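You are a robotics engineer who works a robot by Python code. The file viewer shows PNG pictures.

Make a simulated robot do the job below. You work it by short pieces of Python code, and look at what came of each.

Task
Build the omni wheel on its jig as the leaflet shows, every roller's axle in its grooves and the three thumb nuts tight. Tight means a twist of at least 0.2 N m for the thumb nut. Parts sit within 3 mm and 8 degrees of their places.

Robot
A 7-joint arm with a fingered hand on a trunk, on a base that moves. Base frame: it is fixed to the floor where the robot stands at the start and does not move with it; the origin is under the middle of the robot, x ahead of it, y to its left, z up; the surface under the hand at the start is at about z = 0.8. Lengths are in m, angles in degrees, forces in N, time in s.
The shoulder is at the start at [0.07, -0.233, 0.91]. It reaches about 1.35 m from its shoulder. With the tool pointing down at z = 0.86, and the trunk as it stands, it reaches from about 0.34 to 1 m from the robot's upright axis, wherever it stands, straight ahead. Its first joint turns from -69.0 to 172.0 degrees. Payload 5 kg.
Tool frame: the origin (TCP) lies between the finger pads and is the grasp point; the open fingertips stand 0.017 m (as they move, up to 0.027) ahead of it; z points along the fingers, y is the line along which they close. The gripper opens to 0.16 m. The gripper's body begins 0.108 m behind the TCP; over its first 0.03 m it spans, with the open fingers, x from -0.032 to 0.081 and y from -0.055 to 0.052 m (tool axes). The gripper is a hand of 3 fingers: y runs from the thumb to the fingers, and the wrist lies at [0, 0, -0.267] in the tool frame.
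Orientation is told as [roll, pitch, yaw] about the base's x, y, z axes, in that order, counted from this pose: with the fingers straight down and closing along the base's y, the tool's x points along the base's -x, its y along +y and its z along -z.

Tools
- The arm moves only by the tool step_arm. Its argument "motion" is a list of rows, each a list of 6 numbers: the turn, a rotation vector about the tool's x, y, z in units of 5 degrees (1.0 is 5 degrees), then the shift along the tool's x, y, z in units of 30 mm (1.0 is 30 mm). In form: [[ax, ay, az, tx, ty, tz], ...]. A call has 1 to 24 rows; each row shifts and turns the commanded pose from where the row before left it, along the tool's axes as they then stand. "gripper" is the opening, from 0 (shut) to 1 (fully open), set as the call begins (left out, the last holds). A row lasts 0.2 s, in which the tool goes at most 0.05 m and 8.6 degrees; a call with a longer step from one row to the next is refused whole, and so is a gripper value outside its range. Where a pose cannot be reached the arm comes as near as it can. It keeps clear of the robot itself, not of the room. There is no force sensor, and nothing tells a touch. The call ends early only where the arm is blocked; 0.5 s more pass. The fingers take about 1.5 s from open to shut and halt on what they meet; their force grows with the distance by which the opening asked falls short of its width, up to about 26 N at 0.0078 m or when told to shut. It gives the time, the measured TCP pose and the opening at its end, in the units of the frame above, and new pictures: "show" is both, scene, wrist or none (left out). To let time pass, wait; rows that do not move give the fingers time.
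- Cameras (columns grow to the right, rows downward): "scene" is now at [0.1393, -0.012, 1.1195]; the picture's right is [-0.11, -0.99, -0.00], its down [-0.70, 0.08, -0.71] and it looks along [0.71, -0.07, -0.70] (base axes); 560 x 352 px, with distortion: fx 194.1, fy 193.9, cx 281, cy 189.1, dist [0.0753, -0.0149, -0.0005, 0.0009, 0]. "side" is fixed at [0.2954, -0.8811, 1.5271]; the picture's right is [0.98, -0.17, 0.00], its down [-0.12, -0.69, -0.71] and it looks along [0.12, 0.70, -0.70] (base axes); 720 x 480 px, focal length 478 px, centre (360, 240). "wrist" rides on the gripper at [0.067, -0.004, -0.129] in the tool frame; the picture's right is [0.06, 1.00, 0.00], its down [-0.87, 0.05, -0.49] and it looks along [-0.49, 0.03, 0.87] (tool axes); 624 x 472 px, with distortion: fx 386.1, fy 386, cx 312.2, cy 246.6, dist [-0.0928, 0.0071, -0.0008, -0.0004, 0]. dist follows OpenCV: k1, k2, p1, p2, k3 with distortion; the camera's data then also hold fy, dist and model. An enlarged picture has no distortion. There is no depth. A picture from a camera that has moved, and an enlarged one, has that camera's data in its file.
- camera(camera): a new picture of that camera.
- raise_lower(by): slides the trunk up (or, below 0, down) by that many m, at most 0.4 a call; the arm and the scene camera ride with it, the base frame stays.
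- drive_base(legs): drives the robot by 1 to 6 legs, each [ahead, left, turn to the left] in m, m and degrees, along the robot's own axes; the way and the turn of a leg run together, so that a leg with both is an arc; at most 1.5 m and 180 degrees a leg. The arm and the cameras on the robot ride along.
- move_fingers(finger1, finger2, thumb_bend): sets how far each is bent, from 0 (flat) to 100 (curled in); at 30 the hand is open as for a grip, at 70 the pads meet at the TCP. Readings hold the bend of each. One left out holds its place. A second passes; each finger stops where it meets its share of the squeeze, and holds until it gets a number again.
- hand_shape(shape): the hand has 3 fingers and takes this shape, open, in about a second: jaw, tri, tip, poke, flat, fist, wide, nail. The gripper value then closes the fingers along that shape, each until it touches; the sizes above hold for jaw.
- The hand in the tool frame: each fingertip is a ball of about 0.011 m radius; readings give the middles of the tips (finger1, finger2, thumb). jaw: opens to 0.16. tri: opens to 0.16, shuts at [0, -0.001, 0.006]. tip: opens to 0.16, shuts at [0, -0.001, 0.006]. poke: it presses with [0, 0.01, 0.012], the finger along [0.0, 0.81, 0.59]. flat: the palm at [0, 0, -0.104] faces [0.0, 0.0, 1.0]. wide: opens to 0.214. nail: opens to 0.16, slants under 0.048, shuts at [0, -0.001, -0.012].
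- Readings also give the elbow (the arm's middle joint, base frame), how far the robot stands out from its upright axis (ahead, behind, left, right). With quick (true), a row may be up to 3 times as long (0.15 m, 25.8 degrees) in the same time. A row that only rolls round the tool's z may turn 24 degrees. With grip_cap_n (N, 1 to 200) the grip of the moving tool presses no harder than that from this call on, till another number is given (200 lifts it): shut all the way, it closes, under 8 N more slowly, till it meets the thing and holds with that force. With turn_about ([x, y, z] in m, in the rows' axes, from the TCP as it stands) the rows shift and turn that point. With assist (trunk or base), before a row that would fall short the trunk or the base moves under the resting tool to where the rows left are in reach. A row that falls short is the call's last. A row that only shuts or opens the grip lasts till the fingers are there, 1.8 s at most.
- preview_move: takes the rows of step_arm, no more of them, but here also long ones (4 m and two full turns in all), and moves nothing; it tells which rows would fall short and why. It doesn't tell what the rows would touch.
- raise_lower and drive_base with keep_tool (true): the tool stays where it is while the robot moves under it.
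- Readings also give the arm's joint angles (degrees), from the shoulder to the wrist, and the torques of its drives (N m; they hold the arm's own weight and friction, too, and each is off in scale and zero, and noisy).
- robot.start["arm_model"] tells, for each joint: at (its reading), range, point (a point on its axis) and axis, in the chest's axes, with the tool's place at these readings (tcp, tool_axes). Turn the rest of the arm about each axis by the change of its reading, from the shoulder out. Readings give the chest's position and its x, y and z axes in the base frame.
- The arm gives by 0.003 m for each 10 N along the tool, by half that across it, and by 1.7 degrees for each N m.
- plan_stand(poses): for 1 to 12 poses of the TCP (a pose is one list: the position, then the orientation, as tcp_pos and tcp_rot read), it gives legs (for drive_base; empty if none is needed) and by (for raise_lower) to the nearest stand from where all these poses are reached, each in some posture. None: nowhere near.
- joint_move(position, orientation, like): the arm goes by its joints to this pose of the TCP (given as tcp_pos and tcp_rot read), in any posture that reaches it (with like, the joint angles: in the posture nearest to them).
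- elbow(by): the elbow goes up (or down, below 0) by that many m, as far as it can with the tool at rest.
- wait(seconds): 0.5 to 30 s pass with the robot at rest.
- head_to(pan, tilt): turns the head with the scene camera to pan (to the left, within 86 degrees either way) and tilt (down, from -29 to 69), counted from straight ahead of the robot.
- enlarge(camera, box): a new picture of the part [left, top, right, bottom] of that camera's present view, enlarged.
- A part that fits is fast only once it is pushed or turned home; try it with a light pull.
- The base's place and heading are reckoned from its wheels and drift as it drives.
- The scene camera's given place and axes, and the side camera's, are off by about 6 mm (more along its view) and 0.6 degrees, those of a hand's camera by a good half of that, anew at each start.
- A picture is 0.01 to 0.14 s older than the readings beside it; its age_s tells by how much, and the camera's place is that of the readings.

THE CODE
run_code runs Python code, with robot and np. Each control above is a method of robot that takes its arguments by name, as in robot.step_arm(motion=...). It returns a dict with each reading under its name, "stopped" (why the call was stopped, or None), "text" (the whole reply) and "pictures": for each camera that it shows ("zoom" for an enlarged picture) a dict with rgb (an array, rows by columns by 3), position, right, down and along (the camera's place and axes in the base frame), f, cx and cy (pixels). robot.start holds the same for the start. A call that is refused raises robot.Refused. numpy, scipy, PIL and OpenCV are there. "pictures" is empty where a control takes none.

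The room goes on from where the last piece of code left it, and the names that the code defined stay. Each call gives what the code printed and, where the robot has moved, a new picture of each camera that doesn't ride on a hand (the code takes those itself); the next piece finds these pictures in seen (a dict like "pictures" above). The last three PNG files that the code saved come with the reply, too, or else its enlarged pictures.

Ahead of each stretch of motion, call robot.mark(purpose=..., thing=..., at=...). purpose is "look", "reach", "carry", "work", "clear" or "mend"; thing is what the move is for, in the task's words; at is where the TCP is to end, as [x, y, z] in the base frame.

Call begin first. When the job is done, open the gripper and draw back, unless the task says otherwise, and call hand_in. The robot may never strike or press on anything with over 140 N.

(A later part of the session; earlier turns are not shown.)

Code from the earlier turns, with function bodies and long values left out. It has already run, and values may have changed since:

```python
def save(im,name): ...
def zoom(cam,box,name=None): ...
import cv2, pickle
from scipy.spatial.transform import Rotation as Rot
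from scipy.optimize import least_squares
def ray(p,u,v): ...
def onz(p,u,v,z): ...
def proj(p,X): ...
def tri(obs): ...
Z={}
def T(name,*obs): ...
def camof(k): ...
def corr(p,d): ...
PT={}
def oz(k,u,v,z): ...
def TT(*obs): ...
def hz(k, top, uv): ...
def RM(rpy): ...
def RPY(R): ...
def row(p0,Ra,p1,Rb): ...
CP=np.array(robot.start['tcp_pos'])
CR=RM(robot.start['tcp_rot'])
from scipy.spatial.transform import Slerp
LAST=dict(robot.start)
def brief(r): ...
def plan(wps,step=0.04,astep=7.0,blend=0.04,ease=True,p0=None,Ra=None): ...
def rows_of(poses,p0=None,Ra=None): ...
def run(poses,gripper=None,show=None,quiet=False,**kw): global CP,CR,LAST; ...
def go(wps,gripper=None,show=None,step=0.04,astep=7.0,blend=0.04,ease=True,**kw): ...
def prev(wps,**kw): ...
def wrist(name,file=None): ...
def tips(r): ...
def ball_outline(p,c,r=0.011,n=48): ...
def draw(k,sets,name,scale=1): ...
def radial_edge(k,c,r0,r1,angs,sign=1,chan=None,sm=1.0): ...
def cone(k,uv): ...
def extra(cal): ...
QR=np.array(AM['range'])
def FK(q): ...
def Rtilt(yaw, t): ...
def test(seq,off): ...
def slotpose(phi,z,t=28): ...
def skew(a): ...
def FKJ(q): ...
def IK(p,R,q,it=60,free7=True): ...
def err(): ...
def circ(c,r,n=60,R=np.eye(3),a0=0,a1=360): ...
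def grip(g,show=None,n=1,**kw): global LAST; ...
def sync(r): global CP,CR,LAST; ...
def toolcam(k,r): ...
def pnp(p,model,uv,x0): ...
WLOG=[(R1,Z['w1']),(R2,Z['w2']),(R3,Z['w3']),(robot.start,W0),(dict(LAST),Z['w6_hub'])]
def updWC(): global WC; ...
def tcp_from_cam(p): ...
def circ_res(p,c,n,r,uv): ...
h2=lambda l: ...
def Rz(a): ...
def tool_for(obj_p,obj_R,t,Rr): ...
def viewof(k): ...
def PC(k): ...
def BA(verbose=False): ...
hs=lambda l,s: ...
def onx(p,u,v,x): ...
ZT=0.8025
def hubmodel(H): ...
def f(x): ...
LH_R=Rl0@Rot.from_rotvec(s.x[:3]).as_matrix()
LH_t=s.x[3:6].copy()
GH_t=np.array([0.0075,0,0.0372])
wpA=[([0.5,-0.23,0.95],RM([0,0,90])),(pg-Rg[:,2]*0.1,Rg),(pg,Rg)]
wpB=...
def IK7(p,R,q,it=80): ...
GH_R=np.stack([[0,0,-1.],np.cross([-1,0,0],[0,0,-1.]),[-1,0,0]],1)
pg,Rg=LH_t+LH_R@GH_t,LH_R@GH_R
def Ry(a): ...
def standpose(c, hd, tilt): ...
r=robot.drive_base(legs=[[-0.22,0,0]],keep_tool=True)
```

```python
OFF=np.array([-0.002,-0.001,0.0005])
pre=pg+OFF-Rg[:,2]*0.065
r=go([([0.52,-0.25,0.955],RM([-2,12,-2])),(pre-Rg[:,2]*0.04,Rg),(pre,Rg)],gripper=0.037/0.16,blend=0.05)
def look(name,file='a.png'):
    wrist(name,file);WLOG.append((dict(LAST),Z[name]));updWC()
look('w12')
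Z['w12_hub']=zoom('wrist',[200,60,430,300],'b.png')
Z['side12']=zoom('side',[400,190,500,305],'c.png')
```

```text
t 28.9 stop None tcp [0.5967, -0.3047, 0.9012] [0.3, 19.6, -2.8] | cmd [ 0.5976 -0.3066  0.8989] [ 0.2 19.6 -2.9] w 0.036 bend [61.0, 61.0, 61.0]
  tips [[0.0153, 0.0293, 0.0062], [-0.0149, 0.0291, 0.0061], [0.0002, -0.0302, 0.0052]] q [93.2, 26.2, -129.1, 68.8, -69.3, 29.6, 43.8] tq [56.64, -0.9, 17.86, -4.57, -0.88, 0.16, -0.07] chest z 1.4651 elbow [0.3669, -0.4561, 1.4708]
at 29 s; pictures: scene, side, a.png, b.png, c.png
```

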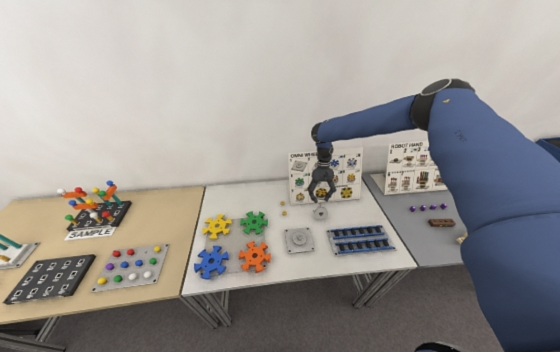

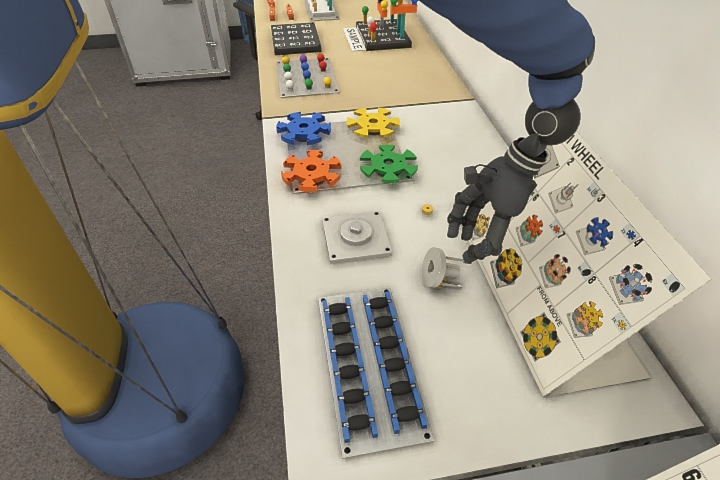

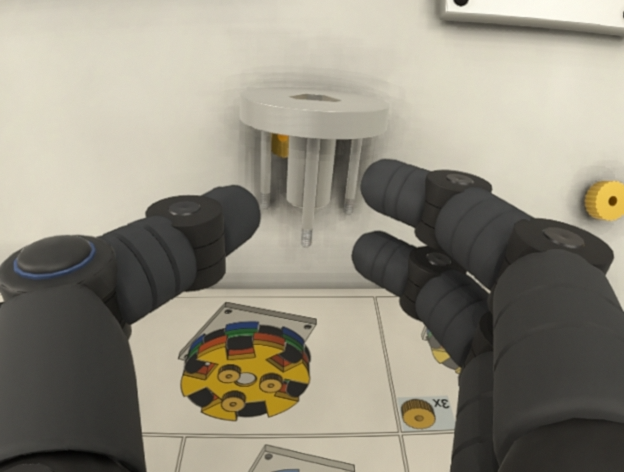

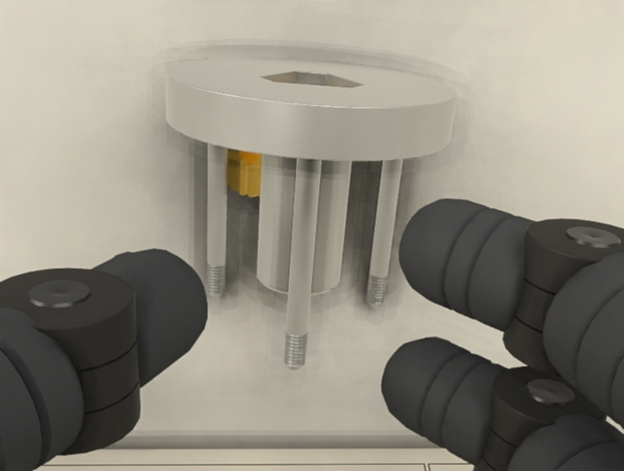

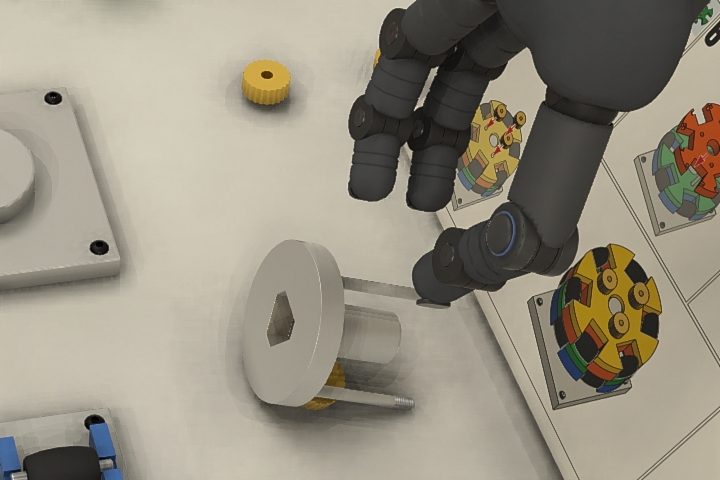

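```python
p=toolcam('w12_hub',None)
Rt=RM(LAST['tcp_rot']);Rh0=Rt.T@LH_R;th0=Rt.T@(LH_t+OFF-LAST['tcp_pos'])
tipsuv=np.array([(215,296),(295,368),(375,308)],float)
rimB=np.array([(200,92),(260,102),(310,106),(380,109),(430,106),(300,57),(400,69),(220,58)],float)
rimT=np.array([(180,132),(240,152),(310,159),(380,160),(430,154)],float)
def curve_res(p,X,uv):
    U=proj(p,X);out=[]
    for q in uv:
        d=np.linalg.norm(U-q,axis=1);i=d.argmin();t=U[(i+1)%len(U)]-U[i-1];t/=np.linalg.norm(t)
        out.append(t[0]*(q-U[i])[1]-t[1]*(q-U[i])[0])
    return np.array(out)
def f(x):
    R=Rh0@Rot.from_rotvec(x[:3]).as_matrix();t=x[3:6];X=hubmodel(x[6])@R.T+t
    return np.r_[(proj(p,X[:3])-tipsuv).ravel(),curve_res(p,circ(t,0.0373,360,R),rimB),curve_res(p,circ(t+R[:,2]*x[7],0.0373,360,R),rimT),x[:3]/0.01]
s=least_squares(f,np.r_[0,0,0,th0,0.069,0.0103],diff_step=None,x_scale=0.001);print(s.fun.round(1),s.x,th0)
Rh=Rh0@Rot.from_rotvec(s.x[:3]).as_matrix();th=s.x[3:6]
print('grasp in tool',th+Rh@GH_t,np.degrees(Rot.from_matrix(Rh@GH_R).as_rotvec()))
draw('w12_hub',[proj(p,circ(th,0.0373,90,Rh)),proj(p,circ(th+Rh[:,2]*s.x[7],0.0373,90,Rh)),proj(p,hubmodel(s.x[6])@Rh.T+th),proj(p,circ(th+Rh[:,2]*(s.x[6]-0.013),0.0122,40,Rh))],'a.png',1.6)
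```

```text
[ 1.  -0.2 -0.5  2.4  0.1 -2.5 -1.6 -0.3  0.9  0.1 -0.4 -1.  -1.3  0.6  0.7 -1.   0.8  0.4 -0.9 -0.1 -0.2 -0.2] [-0.0007 -0.0017 -0.0016  0.035   0.0008  0.0728  0.0701  0.0113] [ 0.0355 -0.0019  0.0744]
grasp in tool [-0.0022  0.0007  0.0654] [0.1956 0.0729 0.1548]
at 29 s; pictures: a.png
```

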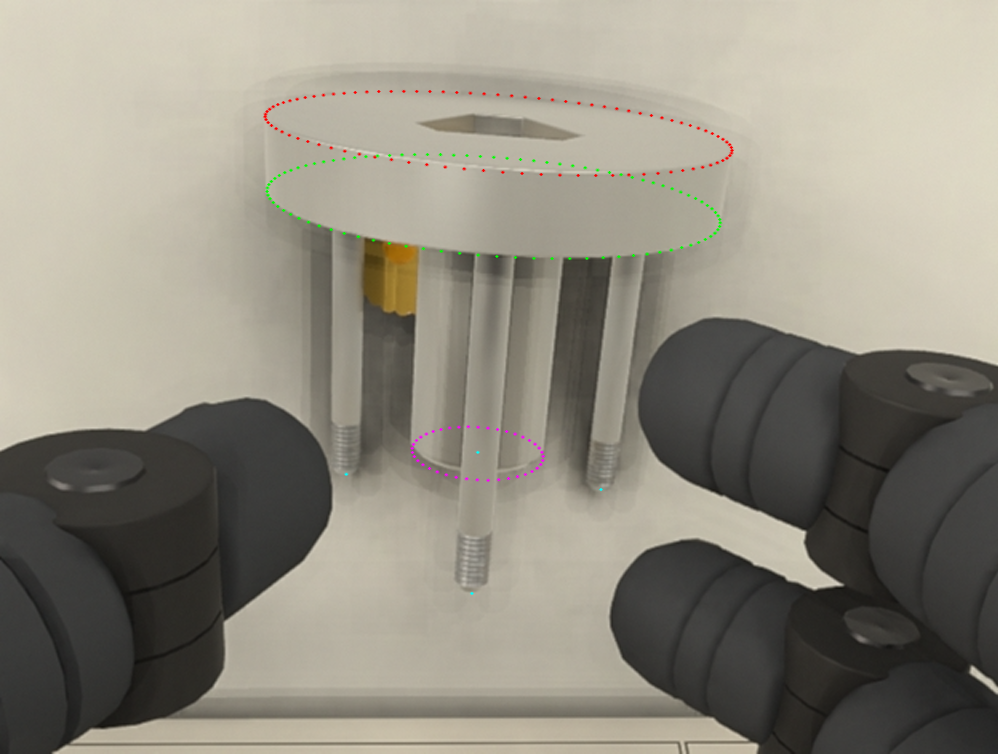

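```python
def rel(d,rv=(0,0,0)):
    return CP+CR@np.array(d,float),CR@Rot.from_rotvec(np.radians(rv)).as_matrix()
r=go([rel([-0.002,0.001,0.03]),rel([-0.002,0.001,0.0654])],step=0.02)
look('w13')
Z['w13_hub']=zoom('wrist',[170,100,450,380],'b.png')
Z['side13']=zoom('side',[410,220,490,300],'c.png')
```

```text
t 30.3 stop None tcp [0.5794, -0.3037, 0.8384] [0.2, 19.7, -2.8] | cmd [ 0.5776 -0.3044  0.8366] [ 0.2 19.6 -2.9] w 0.036 bend [61.0, 61.0, 61.0]
  tips [[0.0153, 0.0293, 0.0062], [-0.0149, 0.0291, 0.0061], [0.0002, -0.0302, 0.0052]] q [88.4, 26.2, -128.4, 67.9, -66.6, 26.6, 44.6] tq [58.46, -0.34, 15.76, -3.63, -1.06, -0.01, -0.01] chest z 1.465 elbow [0.3636, -0.4567, 1.4278]
at 30 s; pictures: scene, side, a.png, b.png, c.png
```

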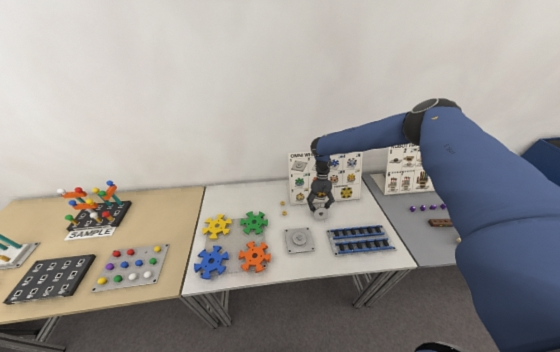

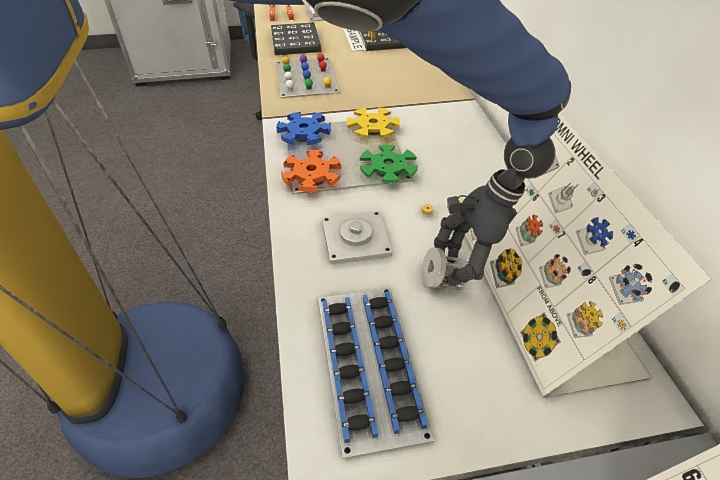

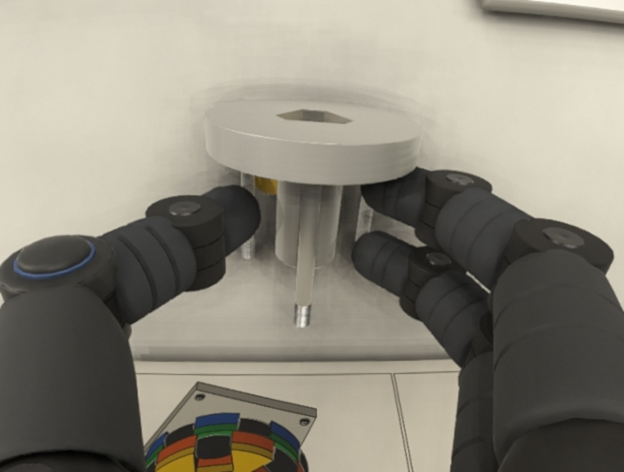

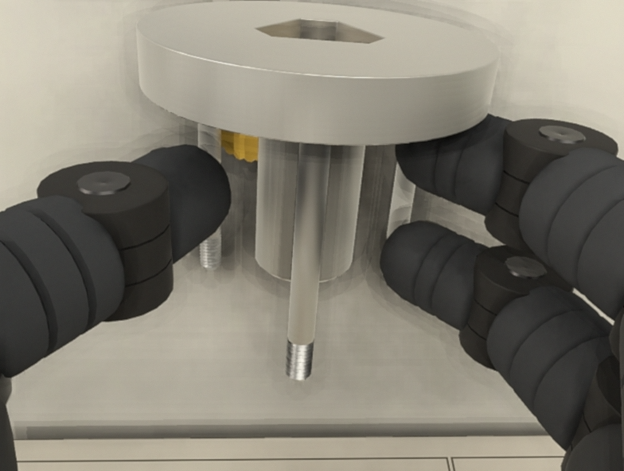

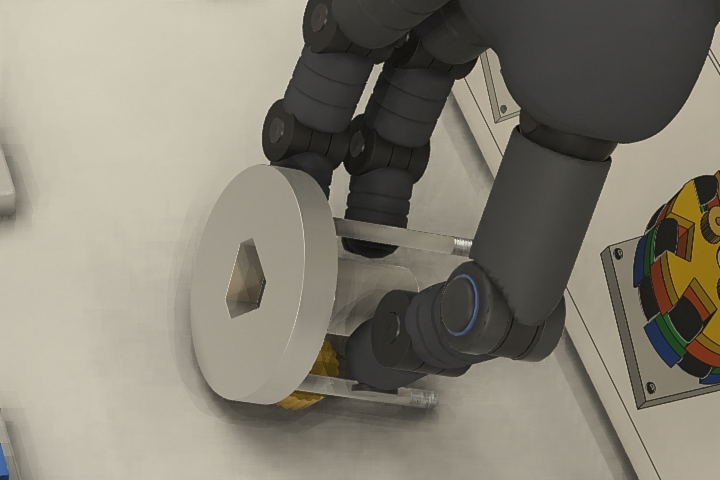

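```python
def fit_lying(k,tipsd,rimB,rimT,Rh0,th0):
    p=toolcam(k,None)
    def f(x):
        R=Rh0@Rot.from_rotvec(x[:3]).as_matrix();t=x[3:6];X=hubmodel(0.0697)@R.T+t
        return np.r_[np.concatenate([proj(p,X[i])[0]-uv for i,uv in tipsd.items()]),curve_res(p,circ(t,0.0373,360,R),np.array(rimB,float)),curve_res(p,circ(t+R[:,2]*0.0113,0.0373,360,R),np.array(rimT,float)),x[:3]/0.01]
    s=least_squares(f,np.r_[0,0,0,th0],x_scale=0.001);print(s.fun.round(1))
    R=Rh0@Rot.from_rotvec(s.x[:3]).as_matrix();t=s.x[3:6]
    print('tips in hub frame (up, lateral, axial)',(np.array(LAST['fingertips'])-t)@R,np.degrees(Rot.from_matrix(R@GH_R).as_rotvec()))
    draw(k,[proj(p,circ(t,0.0373,90,R)),proj(p,circ(t+R[:,2]*0.0113,0.0373,90,R)),proj(p,hubmodel(0.0697)@R.T+t),proj(p,circ(t+R[:,2]*0.0545,0.0122,40,R))]+[ball_outline(p,np.array(c),0.0105) for c in LAST['fingertips'][:2]],'a.png',1.6)
    return R,t
Rh,th=fit_lying('w13_hub',{0:(210,269),1:(298,378)},[(170,52),(240,68),(310,76),(390,78),(460,73),(300,5),(420,18),(180,10)],[(160,111),(230,134),(310,143),(390,144),(460,133)],Rh,th-[-0.002,0.001,0.0654])
```

```text
[ 0.7  0.7  0.   1.1  0.5  0.7  0.8  1.1 -0.2  0.6 -0.9  1.5 -1.6 -1.1  0.8 -0.1 -2.   0.3  1.6 -0. ]
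tips in hub frame (up, lateral, axial) [[ 0.0031 -0.0299  0.0225]
 [ 0.0028 -0.0297  0.0527]
 [ 0.0037  0.0296  0.0376]] [ 0.2067 -0.8229 -0.0172]
at 30 s; pictures: a.png
```

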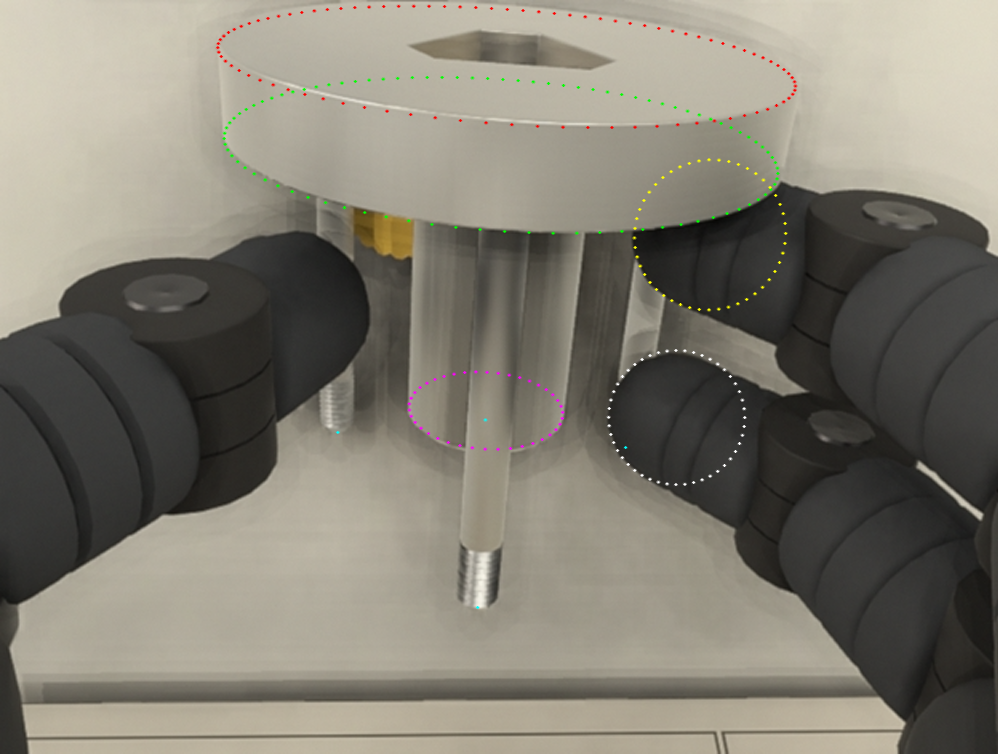

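```python
r=go([rel([0.0006,0,0.0022])])
r=grip(0,grip_cap_n=22)
look('w14')
Z['w14_hub']=zoom('wrist',[170,100,450,380],'b.png')
Z['side14']=zoom('side',[410,220,490,300],'c.png')
```

```text
t 30.8 stop None tcp [0.5765, -0.3034, 0.8354] [0.3, 19.6, -3.0] | cmd [ 0.5763 -0.3043  0.8347] [ 0.2 19.6 -2.9] w 0.036 bend [61.0, 61.0, 61.0]
  tips [[0.0153, 0.0293, 0.0062], [-0.0149, 0.0291, 0.0061], [0.0002, -0.0302, 0.0052]] q [88.3, 26.4, -128.3, 68.1, -66.4, 26.4, 44.7] tq [56.26, 1.25, 16.18, -3.05, -0.95, 0.14, -0.23] chest z 1.465 elbow [0.3645, -0.4592, 1.4264]
t 32.2 stop None tcp [0.5762, -0.3034, 0.8351] [0.3, 19.6, -2.8] | cmd [ 0.5763 -0.3043  0.8347] [ 0.2 19.6 -2.9] w 0.0203 bend [65.0, 65.0, 65.0]
  tips [[0.0148, 0.0193, 0.0059], [-0.0154, 0.0202, 0.006], [0.0001, -0.0198, 0.0041]] q [88.3, 26.4, -128.3, 68.2, -66.4, 26.3, 44.7] tq [58.61, 1.02, 16.34, -2.84, -0.88, 0.25, 0.08] chest z 1.465 elbow [0.3645, -0.4592, 1.4264]
at 32 s; pictures: scene, side, a.png, b.png, c.png
```

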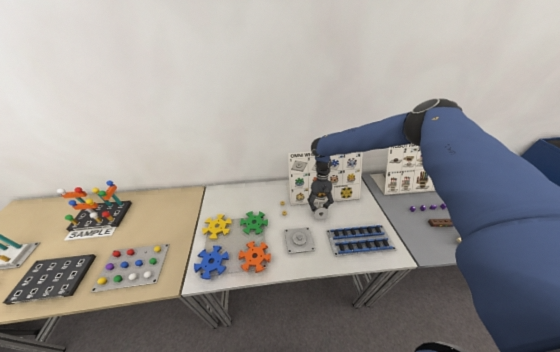

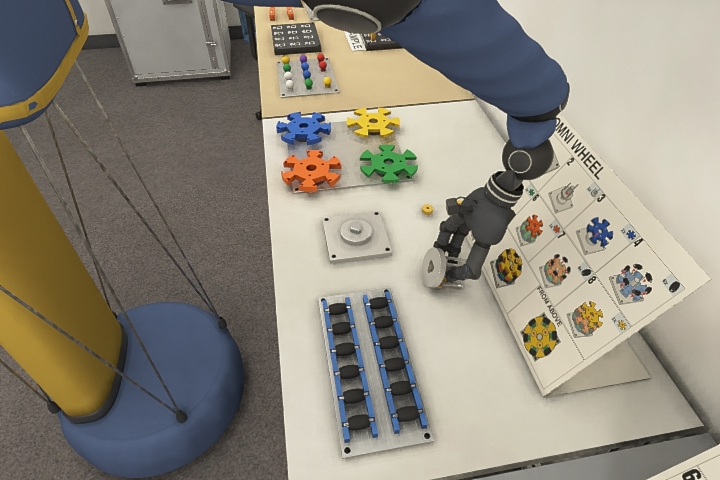

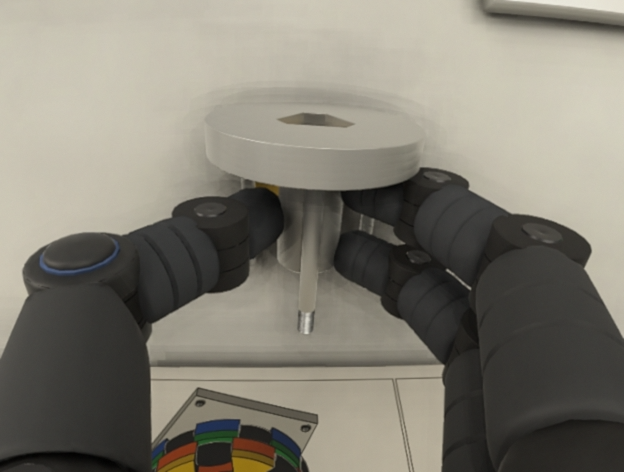

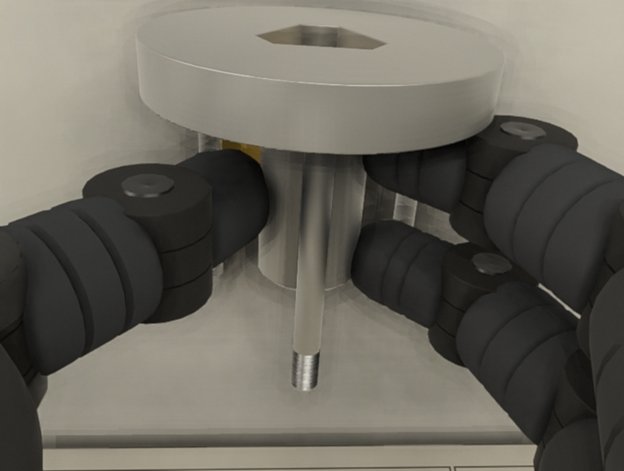

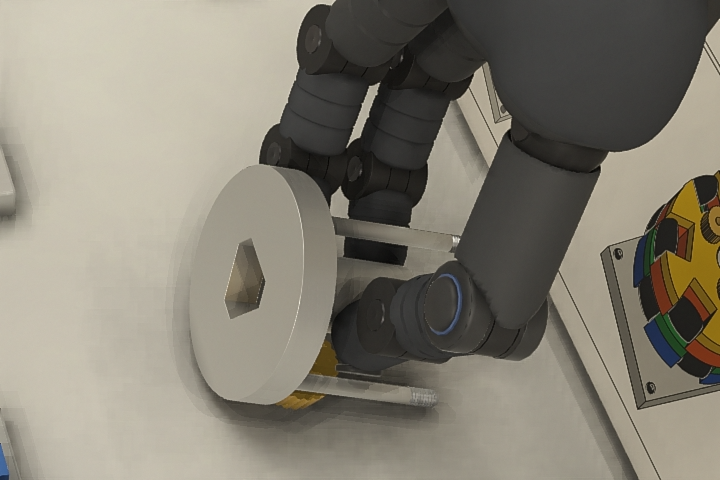

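```python
r=go([(CP+[0,0,0.022],CR)],step=0.008)
Z['w15_hub']=zoom('wrist',[170,100,450,380],'b.png');WLOG.append((dict(LAST),Z['w15_hub']))
Z['side15']=zoom('side',[405,210,495,300],'c.png')
def flow(k1,k2,pts):
    a=cv2.cvtColor(Z[k1]['rgb'],cv2.COLOR_RGB2GRAY);b=cv2.cvtColor(Z[k2]['rgb'],cv2.COLOR_RGB2GRAY)
    pts=np.float32(pts).reshape(-1,1,2);n,st,e=cv2.calcOpticalFlowPyrLK(a,b,pts,None,winSize=(31,31));return (n-pts).reshape(-1,2)
print(flow('w14_hub','w15_hub',[(258,36),(385,44),(305,372),(305,355)]))
```

```text
t 33.3 stop None tcp [0.5768, -0.3051, 0.8578] [0.2, 19.4, -2.9] | cmd [ 0.5763 -0.3043  0.8567] [ 0.2 19.6 -2.9] w 0.0203 bend [65.0, 65.0, 65.0]
  tips [[0.0148, 0.0193, 0.0059], [-0.0154, 0.0202, 0.006], [0.0001, -0.0198, 0.0041]] q [90.1, 27.1, -128.6, 70.1, -66.8, 26.6, 45.4] tq [57.35, -0.16, 17.27, -3.14, -1.08, 0.42, -0.13] chest z 1.4679 elbow [0.3629, -0.4635, 1.4453]
[[ 2.1702 -0.0284]
 [-3.0394 -0.396 ]
 [ 0.5403 -0.6619]
 [ 0.5314 -0.5704]]
at 33 s; pictures: scene, side, b.png, c.png
```

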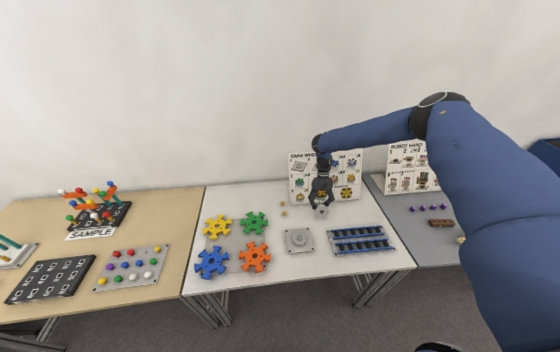

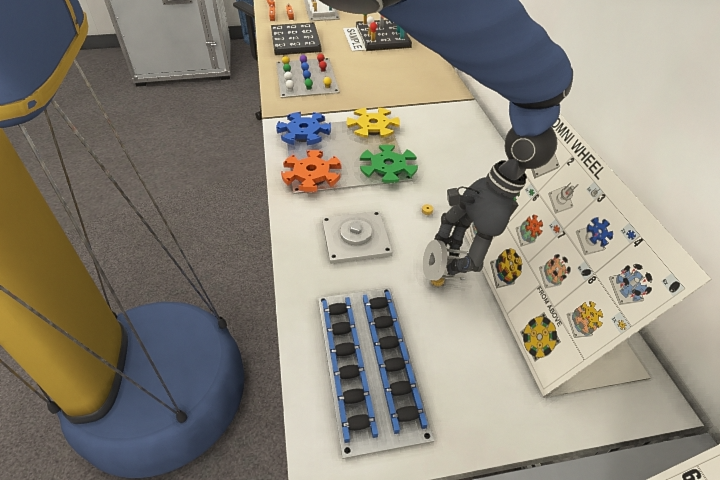

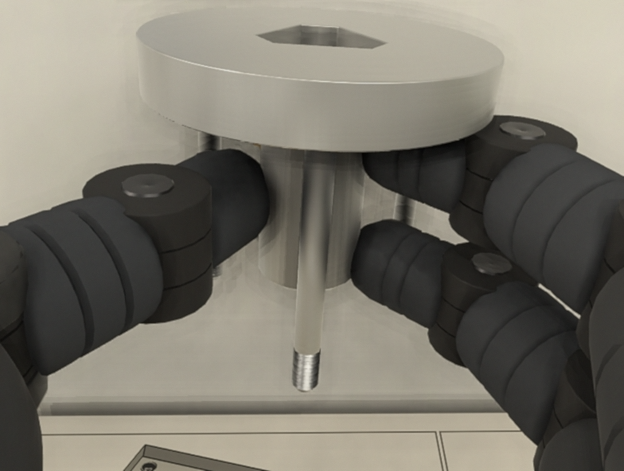

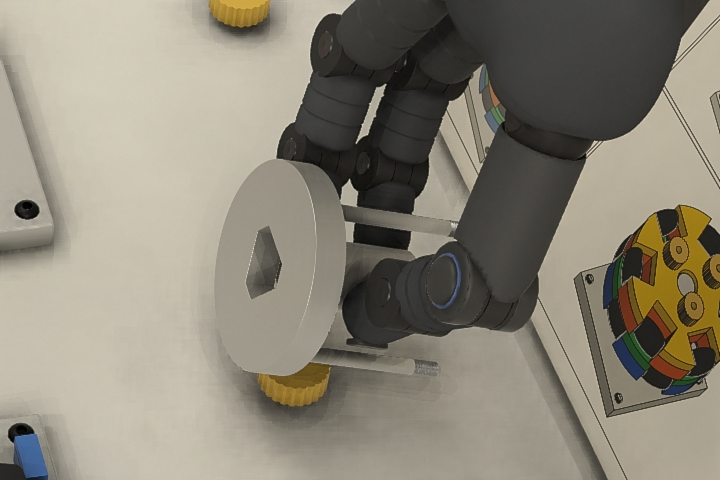

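```python
Rh,th=fit_lying('w15_hub',{1:(305,391)},[(170,60),(240,77),(310,85),(390,86),(460,81),(300,8),(420,20),(180,13)],[(160,118),(230,142),(310,152),(390,153),(460,142)],Rh,th-[0.0006,0,0.0022])
GH_R=Rh.T;GH_t=-Rh.T@th;print(GH_t)
ZT=0.803
ps,Rs=standpose([0.60,-0.252],0,18)
print(ps,RPY(Rs),'cam low',ps+Rs@[0.081,0,-0.125])
sl=Slerp([0,1],Rot.from_matrix([CR,Rs]))
wp=[([0.585,-0.275,0.872],sl(0.25).as_matrix()),([0.6,-0.255,0.872],sl(0.7).as_matrix()),(ps+[0,0,0.006],Rs)]
pl=plan(wp,step=0.02,astep=6)
for q,S in pl:
    t=q+S@th;R=S@Rh;X=np.vstack([circ(t,0.0373,36,R),hubmodel(0.07)@R.T+t]);print(q,RPY(S).round(0),'low',X[:,2].min().round(4),'xmax',X[:,0].max().round(3))
print(robot.preview_move(motion=rows_of(pl))['text'])
```

```text
[-0.2  0.3  0.  -0.4 -0.4  0.7 -0.4  0.6 -0.3 -0.5 -0.7 -0.   1.   0.3 -0.6  0.8 -0.2 -0.3]
tips in hub frame (up, lateral, axial) [[-0.0004 -0.0189  0.023 ]
 [-0.0008 -0.0195  0.0532]
 [ 0.001   0.0204  0.0373]] [ 0.3651 -0.7318 -0.4898]
[0.0052 0.0006 0.0377]
[ 0.6085 -0.2526  0.852 ] [  1.8052 -71.2605  -1.5174] cam low [ 0.4641 -0.2527  0.8154]
[ 0.5776 -0.2999  0.859 ] [ 0. 16. -3.] low 0.828 xmax 0.615
[ 0.5798 -0.2926  0.8628] [ 0. 10. -3.] low 0.8273 xmax 0.616
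[ 0.582  -0.2854  0.8665] [ 1.  5. -3.] low 0.8267 xmax 0.616
[ 0.5846 -0.2787  0.8692] [ 1. -1. -2.] low 0.8257 xmax 0.618
[ 0.5868 -0.2741  0.8707] [ 1. -7. -2.] low 0.8237 xmax 0.622
[ 0.5886 -0.2709  0.8714] [  1. -12.  -2.] low 0.8215 xmax 0.625
[ 0.5905 -0.2679  0.8719] [  1. -18.  -2.] low 0.8195 xmax 0.628
[ 0.5925 -0.265   0.872 ] [  1. -24.  -2.] low 0.8178 xmax 0.631
[ 0.5945 -0.2624  0.8719] [  1. -29.  -2.] low 0.8162 xmax 0.633
[ 0.5964 -0.2601  0.8715] [  1. -35.  -2.] low 0.815 xmax 0.635
[ 0.5982 -0.2582  0.8708] [  1. -41.  -2.] low 0.814 xmax 0.636
[ 0.6001 -0.2563  0.8696] [  1. -46.  -2.] low 0.8131 xmax 0.637
[ 0.6023 -0.2547  0.8676] [  2. -52.  -2.] low 0.8119 xmax 0.638
[ 0.6043 -0.2538  0.865 ] [  2. -58.  -2.] low 0.8106 xmax 0.638
[ 0.606  -0.2533  0.8621] [  2. -63.  -2.] low 0.8096 xmax 0.638
[ 0.6078 -0.2528  0.8591] [  2. -69.  -2.] low 0.8091 xmax 0.638
[ 0.6085 -0.2526  0.858 ] [  2. -71.  -2.] low 0.809 xmax 0.638
every row is in reach
fingertips at the last pose, as now bent (base frame): [[0.61, -0.232, 0.842], [0.619, -0.232, 0.871], [0.613, -0.272, 0.857]]
at 33 s; pictures: scene, side, a.png
```

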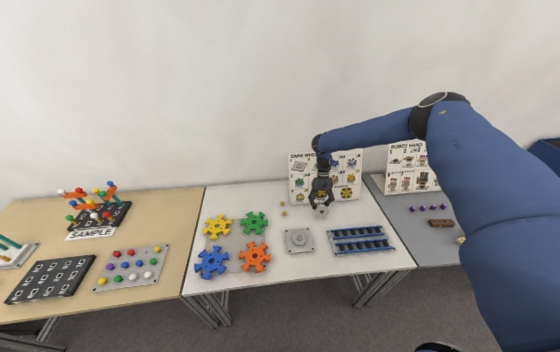

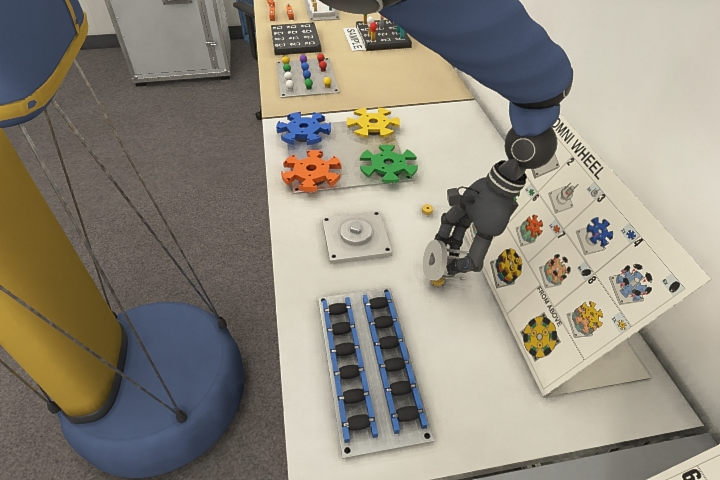

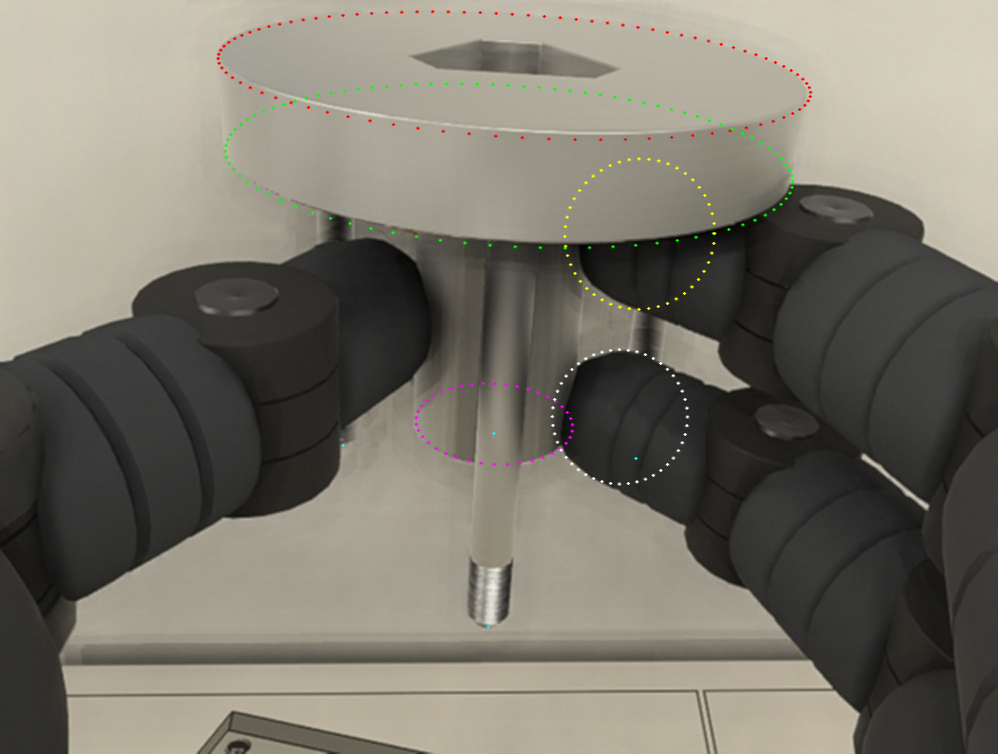

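```python
ps,Rs=standpose([0.60,-0.252],0,20)
sl=Slerp([0,1],Rot.from_matrix([CR,Rs]))
wp=[([0.585,-0.275,0.874],sl(0.25).as_matrix()),([0.6,-0.255,0.875],sl(0.7).as_matrix()),(ps+[0,0,0.007],Rs)]
robot.mark(purpose='mend',thing='hub',at=[float(v) for v in ps])
r=go(wp,step=0.02,astep=6)
look('w16')
Z['w16_hub']=zoom('wrist',[170,100,450,380])
print(flow('w15_hub','w16_hub',[(305,372),(305,355)]))
Z['side16']=zoom('side',[370,190,500,295],'c.png')
```

```text
t 37.1 stop None tcp [0.6103, -0.2544, 0.8603] [1.3, -68.9, -1.0] | cmd [ 0.6102 -0.2526  0.8599] [  1.7 -69.3  -1.4] w 0.0201 bend [66.0, 65.0, 65.0]
  tips [[0.0148, 0.0193, 0.0059], [-0.0154, 0.0202, 0.006], [0.0001, -0.0198, 0.0041]] q [68.0, 43.4, -130.2, 103.0, 53.7, -55.1, -16.3] tq [40.92, 7.3, 16.67, 6.89, 3.03, 0.2, -0.05] chest z 1.4614 elbow [0.2357, -0.6, 1.2786]
[[  1.4187  -2.8493]
 [  3.7608 -35.9865]]
at 37 s; pictures: scene, side, a.png, c.png
```

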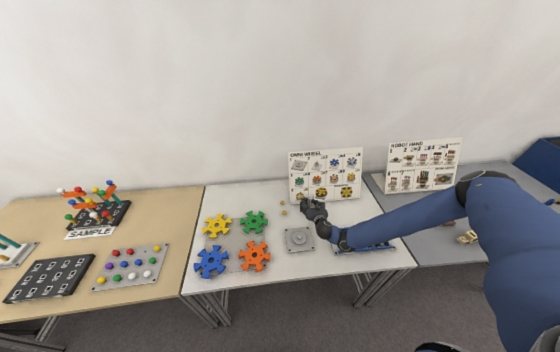

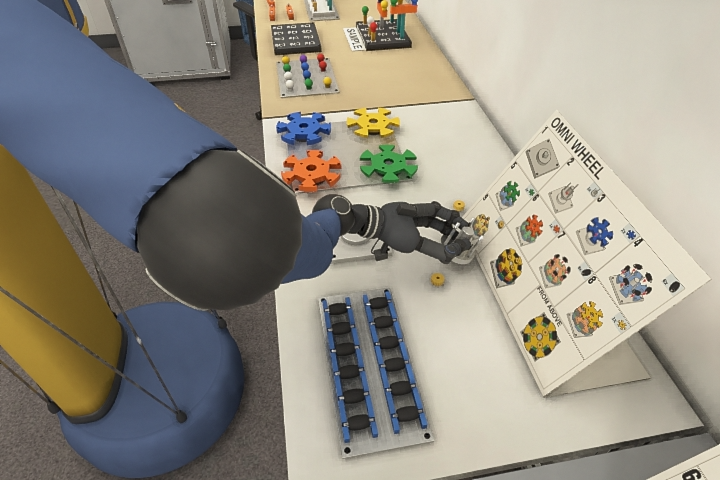

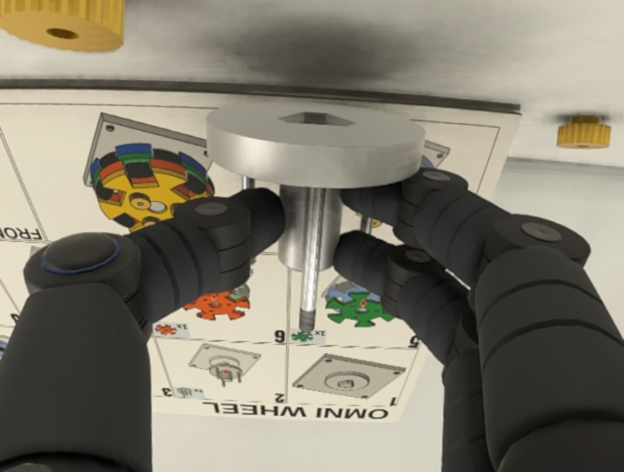

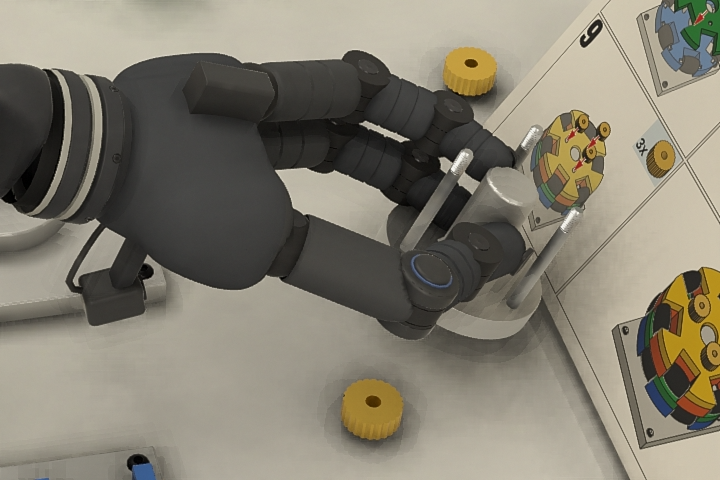

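```python
Z['w16_n1']=zoom('wrist',[530,90,624,170],'a.png')
Z['w16_rim']=zoom('wrist',[230,40,400,160],'b.png')
p=PC('w16');print(p['position'])
tp,tR=tcp_from_cam(Z['w16'])
t=tp+tR@th;R=tR@Rh;X=circ(t,0.0373,72,R);print('rim low',X[X[:,2].argmin()])
print(proj(PC('w16_n1'),np.array([PT['n1']+OFF*[1,1,0],PT['n1']+OFF*[1,1,0]-[0,0,0.012]])))
```

```text
[ 0.4655 -0.2564  0.8466]
rim low [ 0.6369 -0.2525  0.8109]
[[329.1532 328.1902]
 [349.5522 201.4773]]
at 37 s; pictures: a.png, b.png
```

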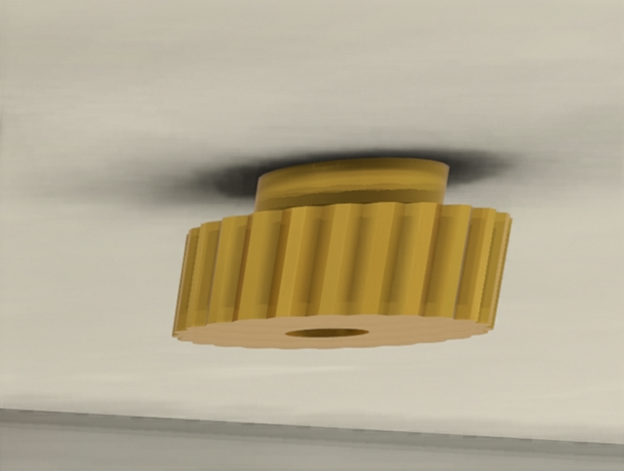

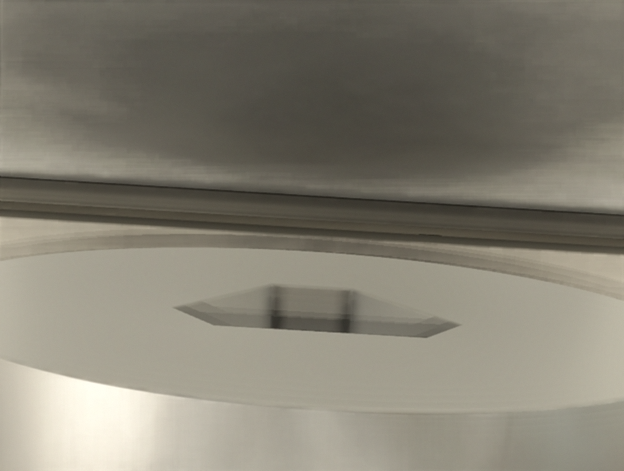

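```python
p=PC('w16_n1');c=PT['n1']+OFF*[1,1,0];d=p['position']-c;d[2]=0;d/=np.linalg.norm(d)
print('top',hz('w16_n1',c,(327,333)),'knurl top',hz('w16_n1',c+d*0.0135,(338,316)),'knurl bottom',hz('w16_n1',c+d*0.0135,(350,203)),'foot',hz('w16_n1',c+d*0.008,(357,158)))
print('diam',np.linalg.norm(ray(p,173,335)[1]-ray(p,496,326)[1])*np.linalg.norm(p['position']-c))
p=PC('w16_rim');o,dd=ray(p,312,194);print('leaflet foot',o+dd*(0.650-o[0])/dd[0])
```

```text
top (np.float64(0.816), np.float64(1.4)) knurl top (np.float64(0.816), np.float64(6.8)) knurl bottom (np.float64(0.806), np.float64(0.7)) foot (np.float64(0.801), np.float64(0.4))
diam 0.025675702199077603
leaflet foot [ 0.65   -0.2521  0.8009]
at 37 s; pictures: none, as the robot has not moved
```

```python
ZT=0.801
r=go([(CP+[0,0,-0.0102],CR)],step=0.004)
r=grip(0.031/0.16)
Z['side17']=zoom('side',[410,200,500,290],'b.png')
r=go([(CP+[-0.024,0,0.0],CR)],step=0.004)
look('w18')
Z['side18']=zoom('side',[410,200,500,290],'c.png')
```

```text
t 38.4 stop None tcp [0.6103, -0.252, 0.852] [1.5, -69.3, -1.2] | cmd [ 0.6102 -0.2526  0.8497] [  1.7 -69.3  -1.4] w 0.0202 bend [66.0, 65.0, 65.0]
  tips [[0.0148, 0.0193, 0.0059], [-0.0154, 0.0202, 0.006], [0.0001, -0.0198, 0.0041]] q [62.4, 44.9, -122.9, 102.1, 53.1, -52.6, -20.4] tq [38.74, 8.17, 16.51, 7.91, 2.67, 0.48, -0.04] chest z 1.4581 elbow [0.2098, -0.6068, 1.2459]
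t 39.5 stop None tcp [0.6103, -0.2521, 0.8516] [1.5, -69.3, -1.2] | cmd [ 0.6102 -0.2526  0.8497] [  1.7 -69.3  -1.4] w 0.0297 bend [63.0, 63.0, 63.0]
  tips [[0.0147, 0.0249, 0.0069], [-0.0151, 0.0239, 0.0057], [-0.0005, -0.0245, 0.0045]] q [62.4, 44.9, -122.9, 102.1, 52.9, -52.5, -20.3] tq [39.9, 10.08, 18.34, 8.09, 2.48, 0.29, 0.25] chest z 1.4581 elbow [0.2098, -0.6068, 1.2459]
t 41.3 stop None tcp [0.5871, -0.2521, 0.8495] [1.5, -69.2, -1.2] | cmd [ 0.5862 -0.2526  0.8497] [  1.7 -69.3  -1.4] w 0.0312 bend [63.0, 62.0, 62.0]
  tips [[0.0149, 0.0259, 0.0059], [-0.015, 0.0261, 0.0065], [0.0002, -0.0275, 0.005]] q [61.2, 45.5, -123.4, 104.2, 57.2, -52.6, -24.3] tq [36.1, 9.14, 16.61, 8.2, 2.29, 0.42, 0.08] chest z 1.4581 elbow [0.2031, -0.6133, 1.2378]
at 41 s; pictures: scene, side, b.png, a.png, c.png
```

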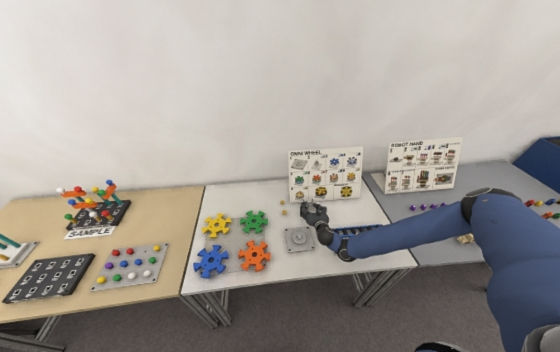

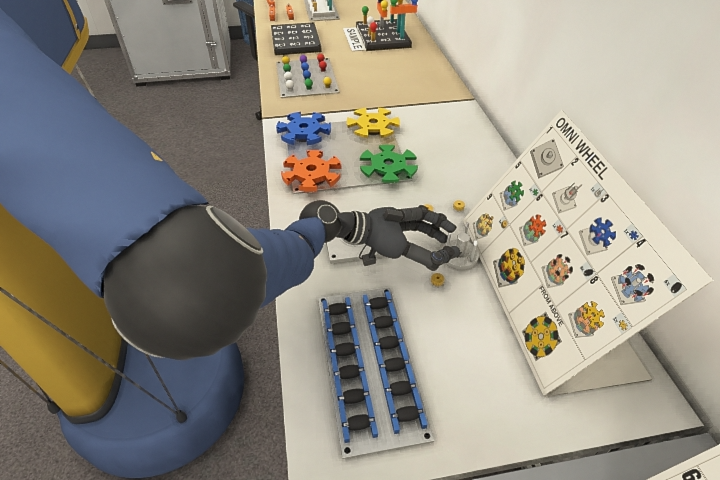

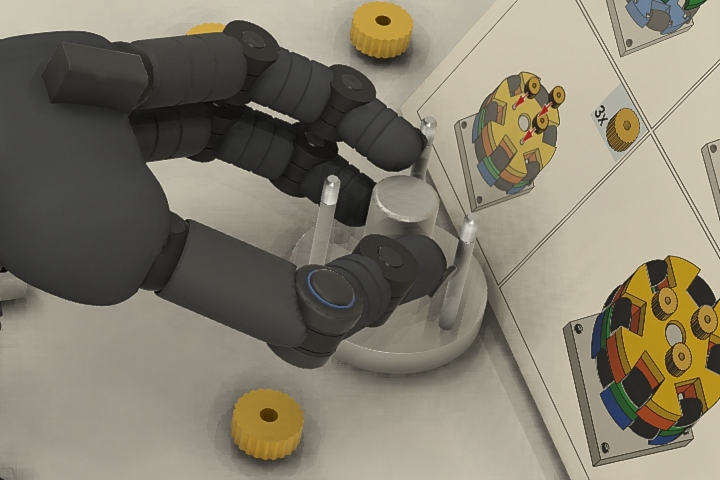

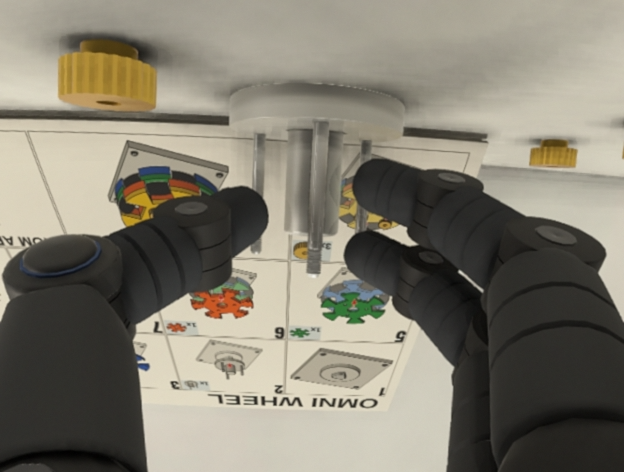

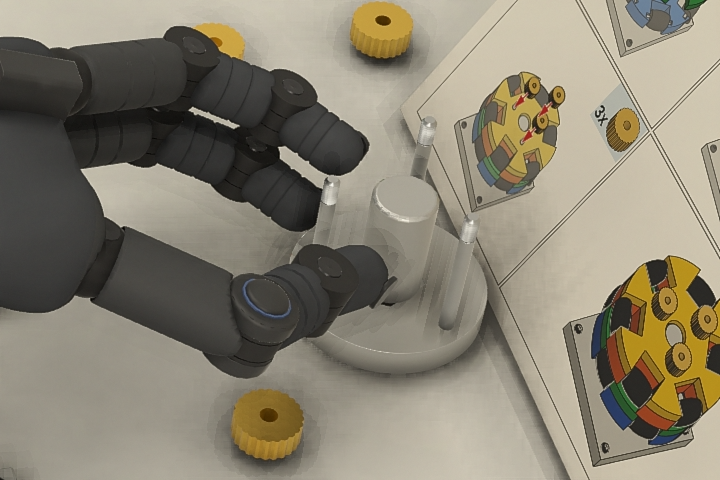

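```python
p=PC('side18')
st=np.array([onz(p,u,v,0.8703) for u,v in [(332,180),(470,220),(428,121)]]);print(st,np.linalg.norm(st-st.mean(0),axis=1))
HC=st.mean(0);an=np.degrees(np.arctan2(*(st-HC)[:,1::-1].T));print(HC,an)
yaw=np.mean([an[0]%360-240,an[1],an[2]-120])+90;print('yaw',yaw)
N3=onz(p,268,415,0.816);print('nut3',N3)
Rg=RM([0,0,yaw]);pg=np.r_[HC[:2],ZT+0.050+0.0055]+OFF*[1,1,0]-Rg[:,1]*0.011
sl=Slerp([0,1],Rot.from_matrix([CR,Rg]))
wp=[(CP+[-0.02,0,0.055],sl(0.08).as_matrix()),([0.59,-0.256,0.935],sl(0.6).as_matrix()),(pg+[0,0,0.055],Rg)]
prev(wp,step=0.03,astep=7.5)
```

```text
[[ 0.5908 -0.2483  0.8703]
 [ 0.6338 -0.2768  0.8703]
 [ 0.6361 -0.2239  0.8703]] [0.0295 0.0303 0.0303]
[ 0.6202 -0.2497  0.8703] [177.3764 -63.4207  58.3611]
yaw 27.43894883258264
nut3 [ 0.5546 -0.3101  0.816 ]
12 every row is in reach
fingertips at the last pose, as now bent (base frame): [[0.599, -0.244, 0.906], [0.625, -0.23, 0.905], [0.636, -0.284, 0.907]]
at 41 s; pictures: scene, side
```

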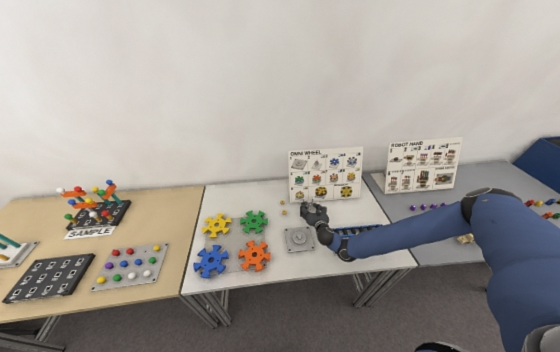

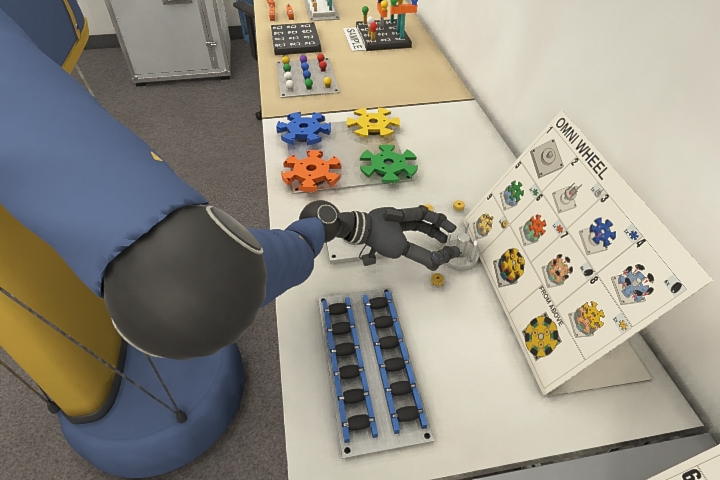

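```python
robot.mark(purpose='mend',thing='hub',at=[float(v) for v in pg])
r=go(wp,step=0.03,astep=7.5,gripper=0.058/0.16)
look('w19')
Z['w19_hub']=zoom('wrist',[210,90,440,300],'b.png')
```

```text
t 44.3 stop None tcp [0.6249, -0.2609, 0.9113] [0.2, -0.1, 27.5] | cmd [ 0.6233 -0.2604  0.9115] [ 0.   0.  27.4] w 0.0587 bend [56.0, 55.0, 55.0]
  tips [[0.0148, 0.0398, 0.0063], [-0.0152, 0.0402, 0.0071], [-0.0002, -0.0413, 0.0046]] q [89.5, 34.7, -112.7, 84.1, -67.0, 1.6, 22.3] tq [54.03, 1.4, 19.78, -0.58, -0.08, -0.47, -0.19] chest z 1.4595 elbow [0.328, -0.5258, 1.4442]
at 44 s; pictures: scene, side, a.png, b.png
```

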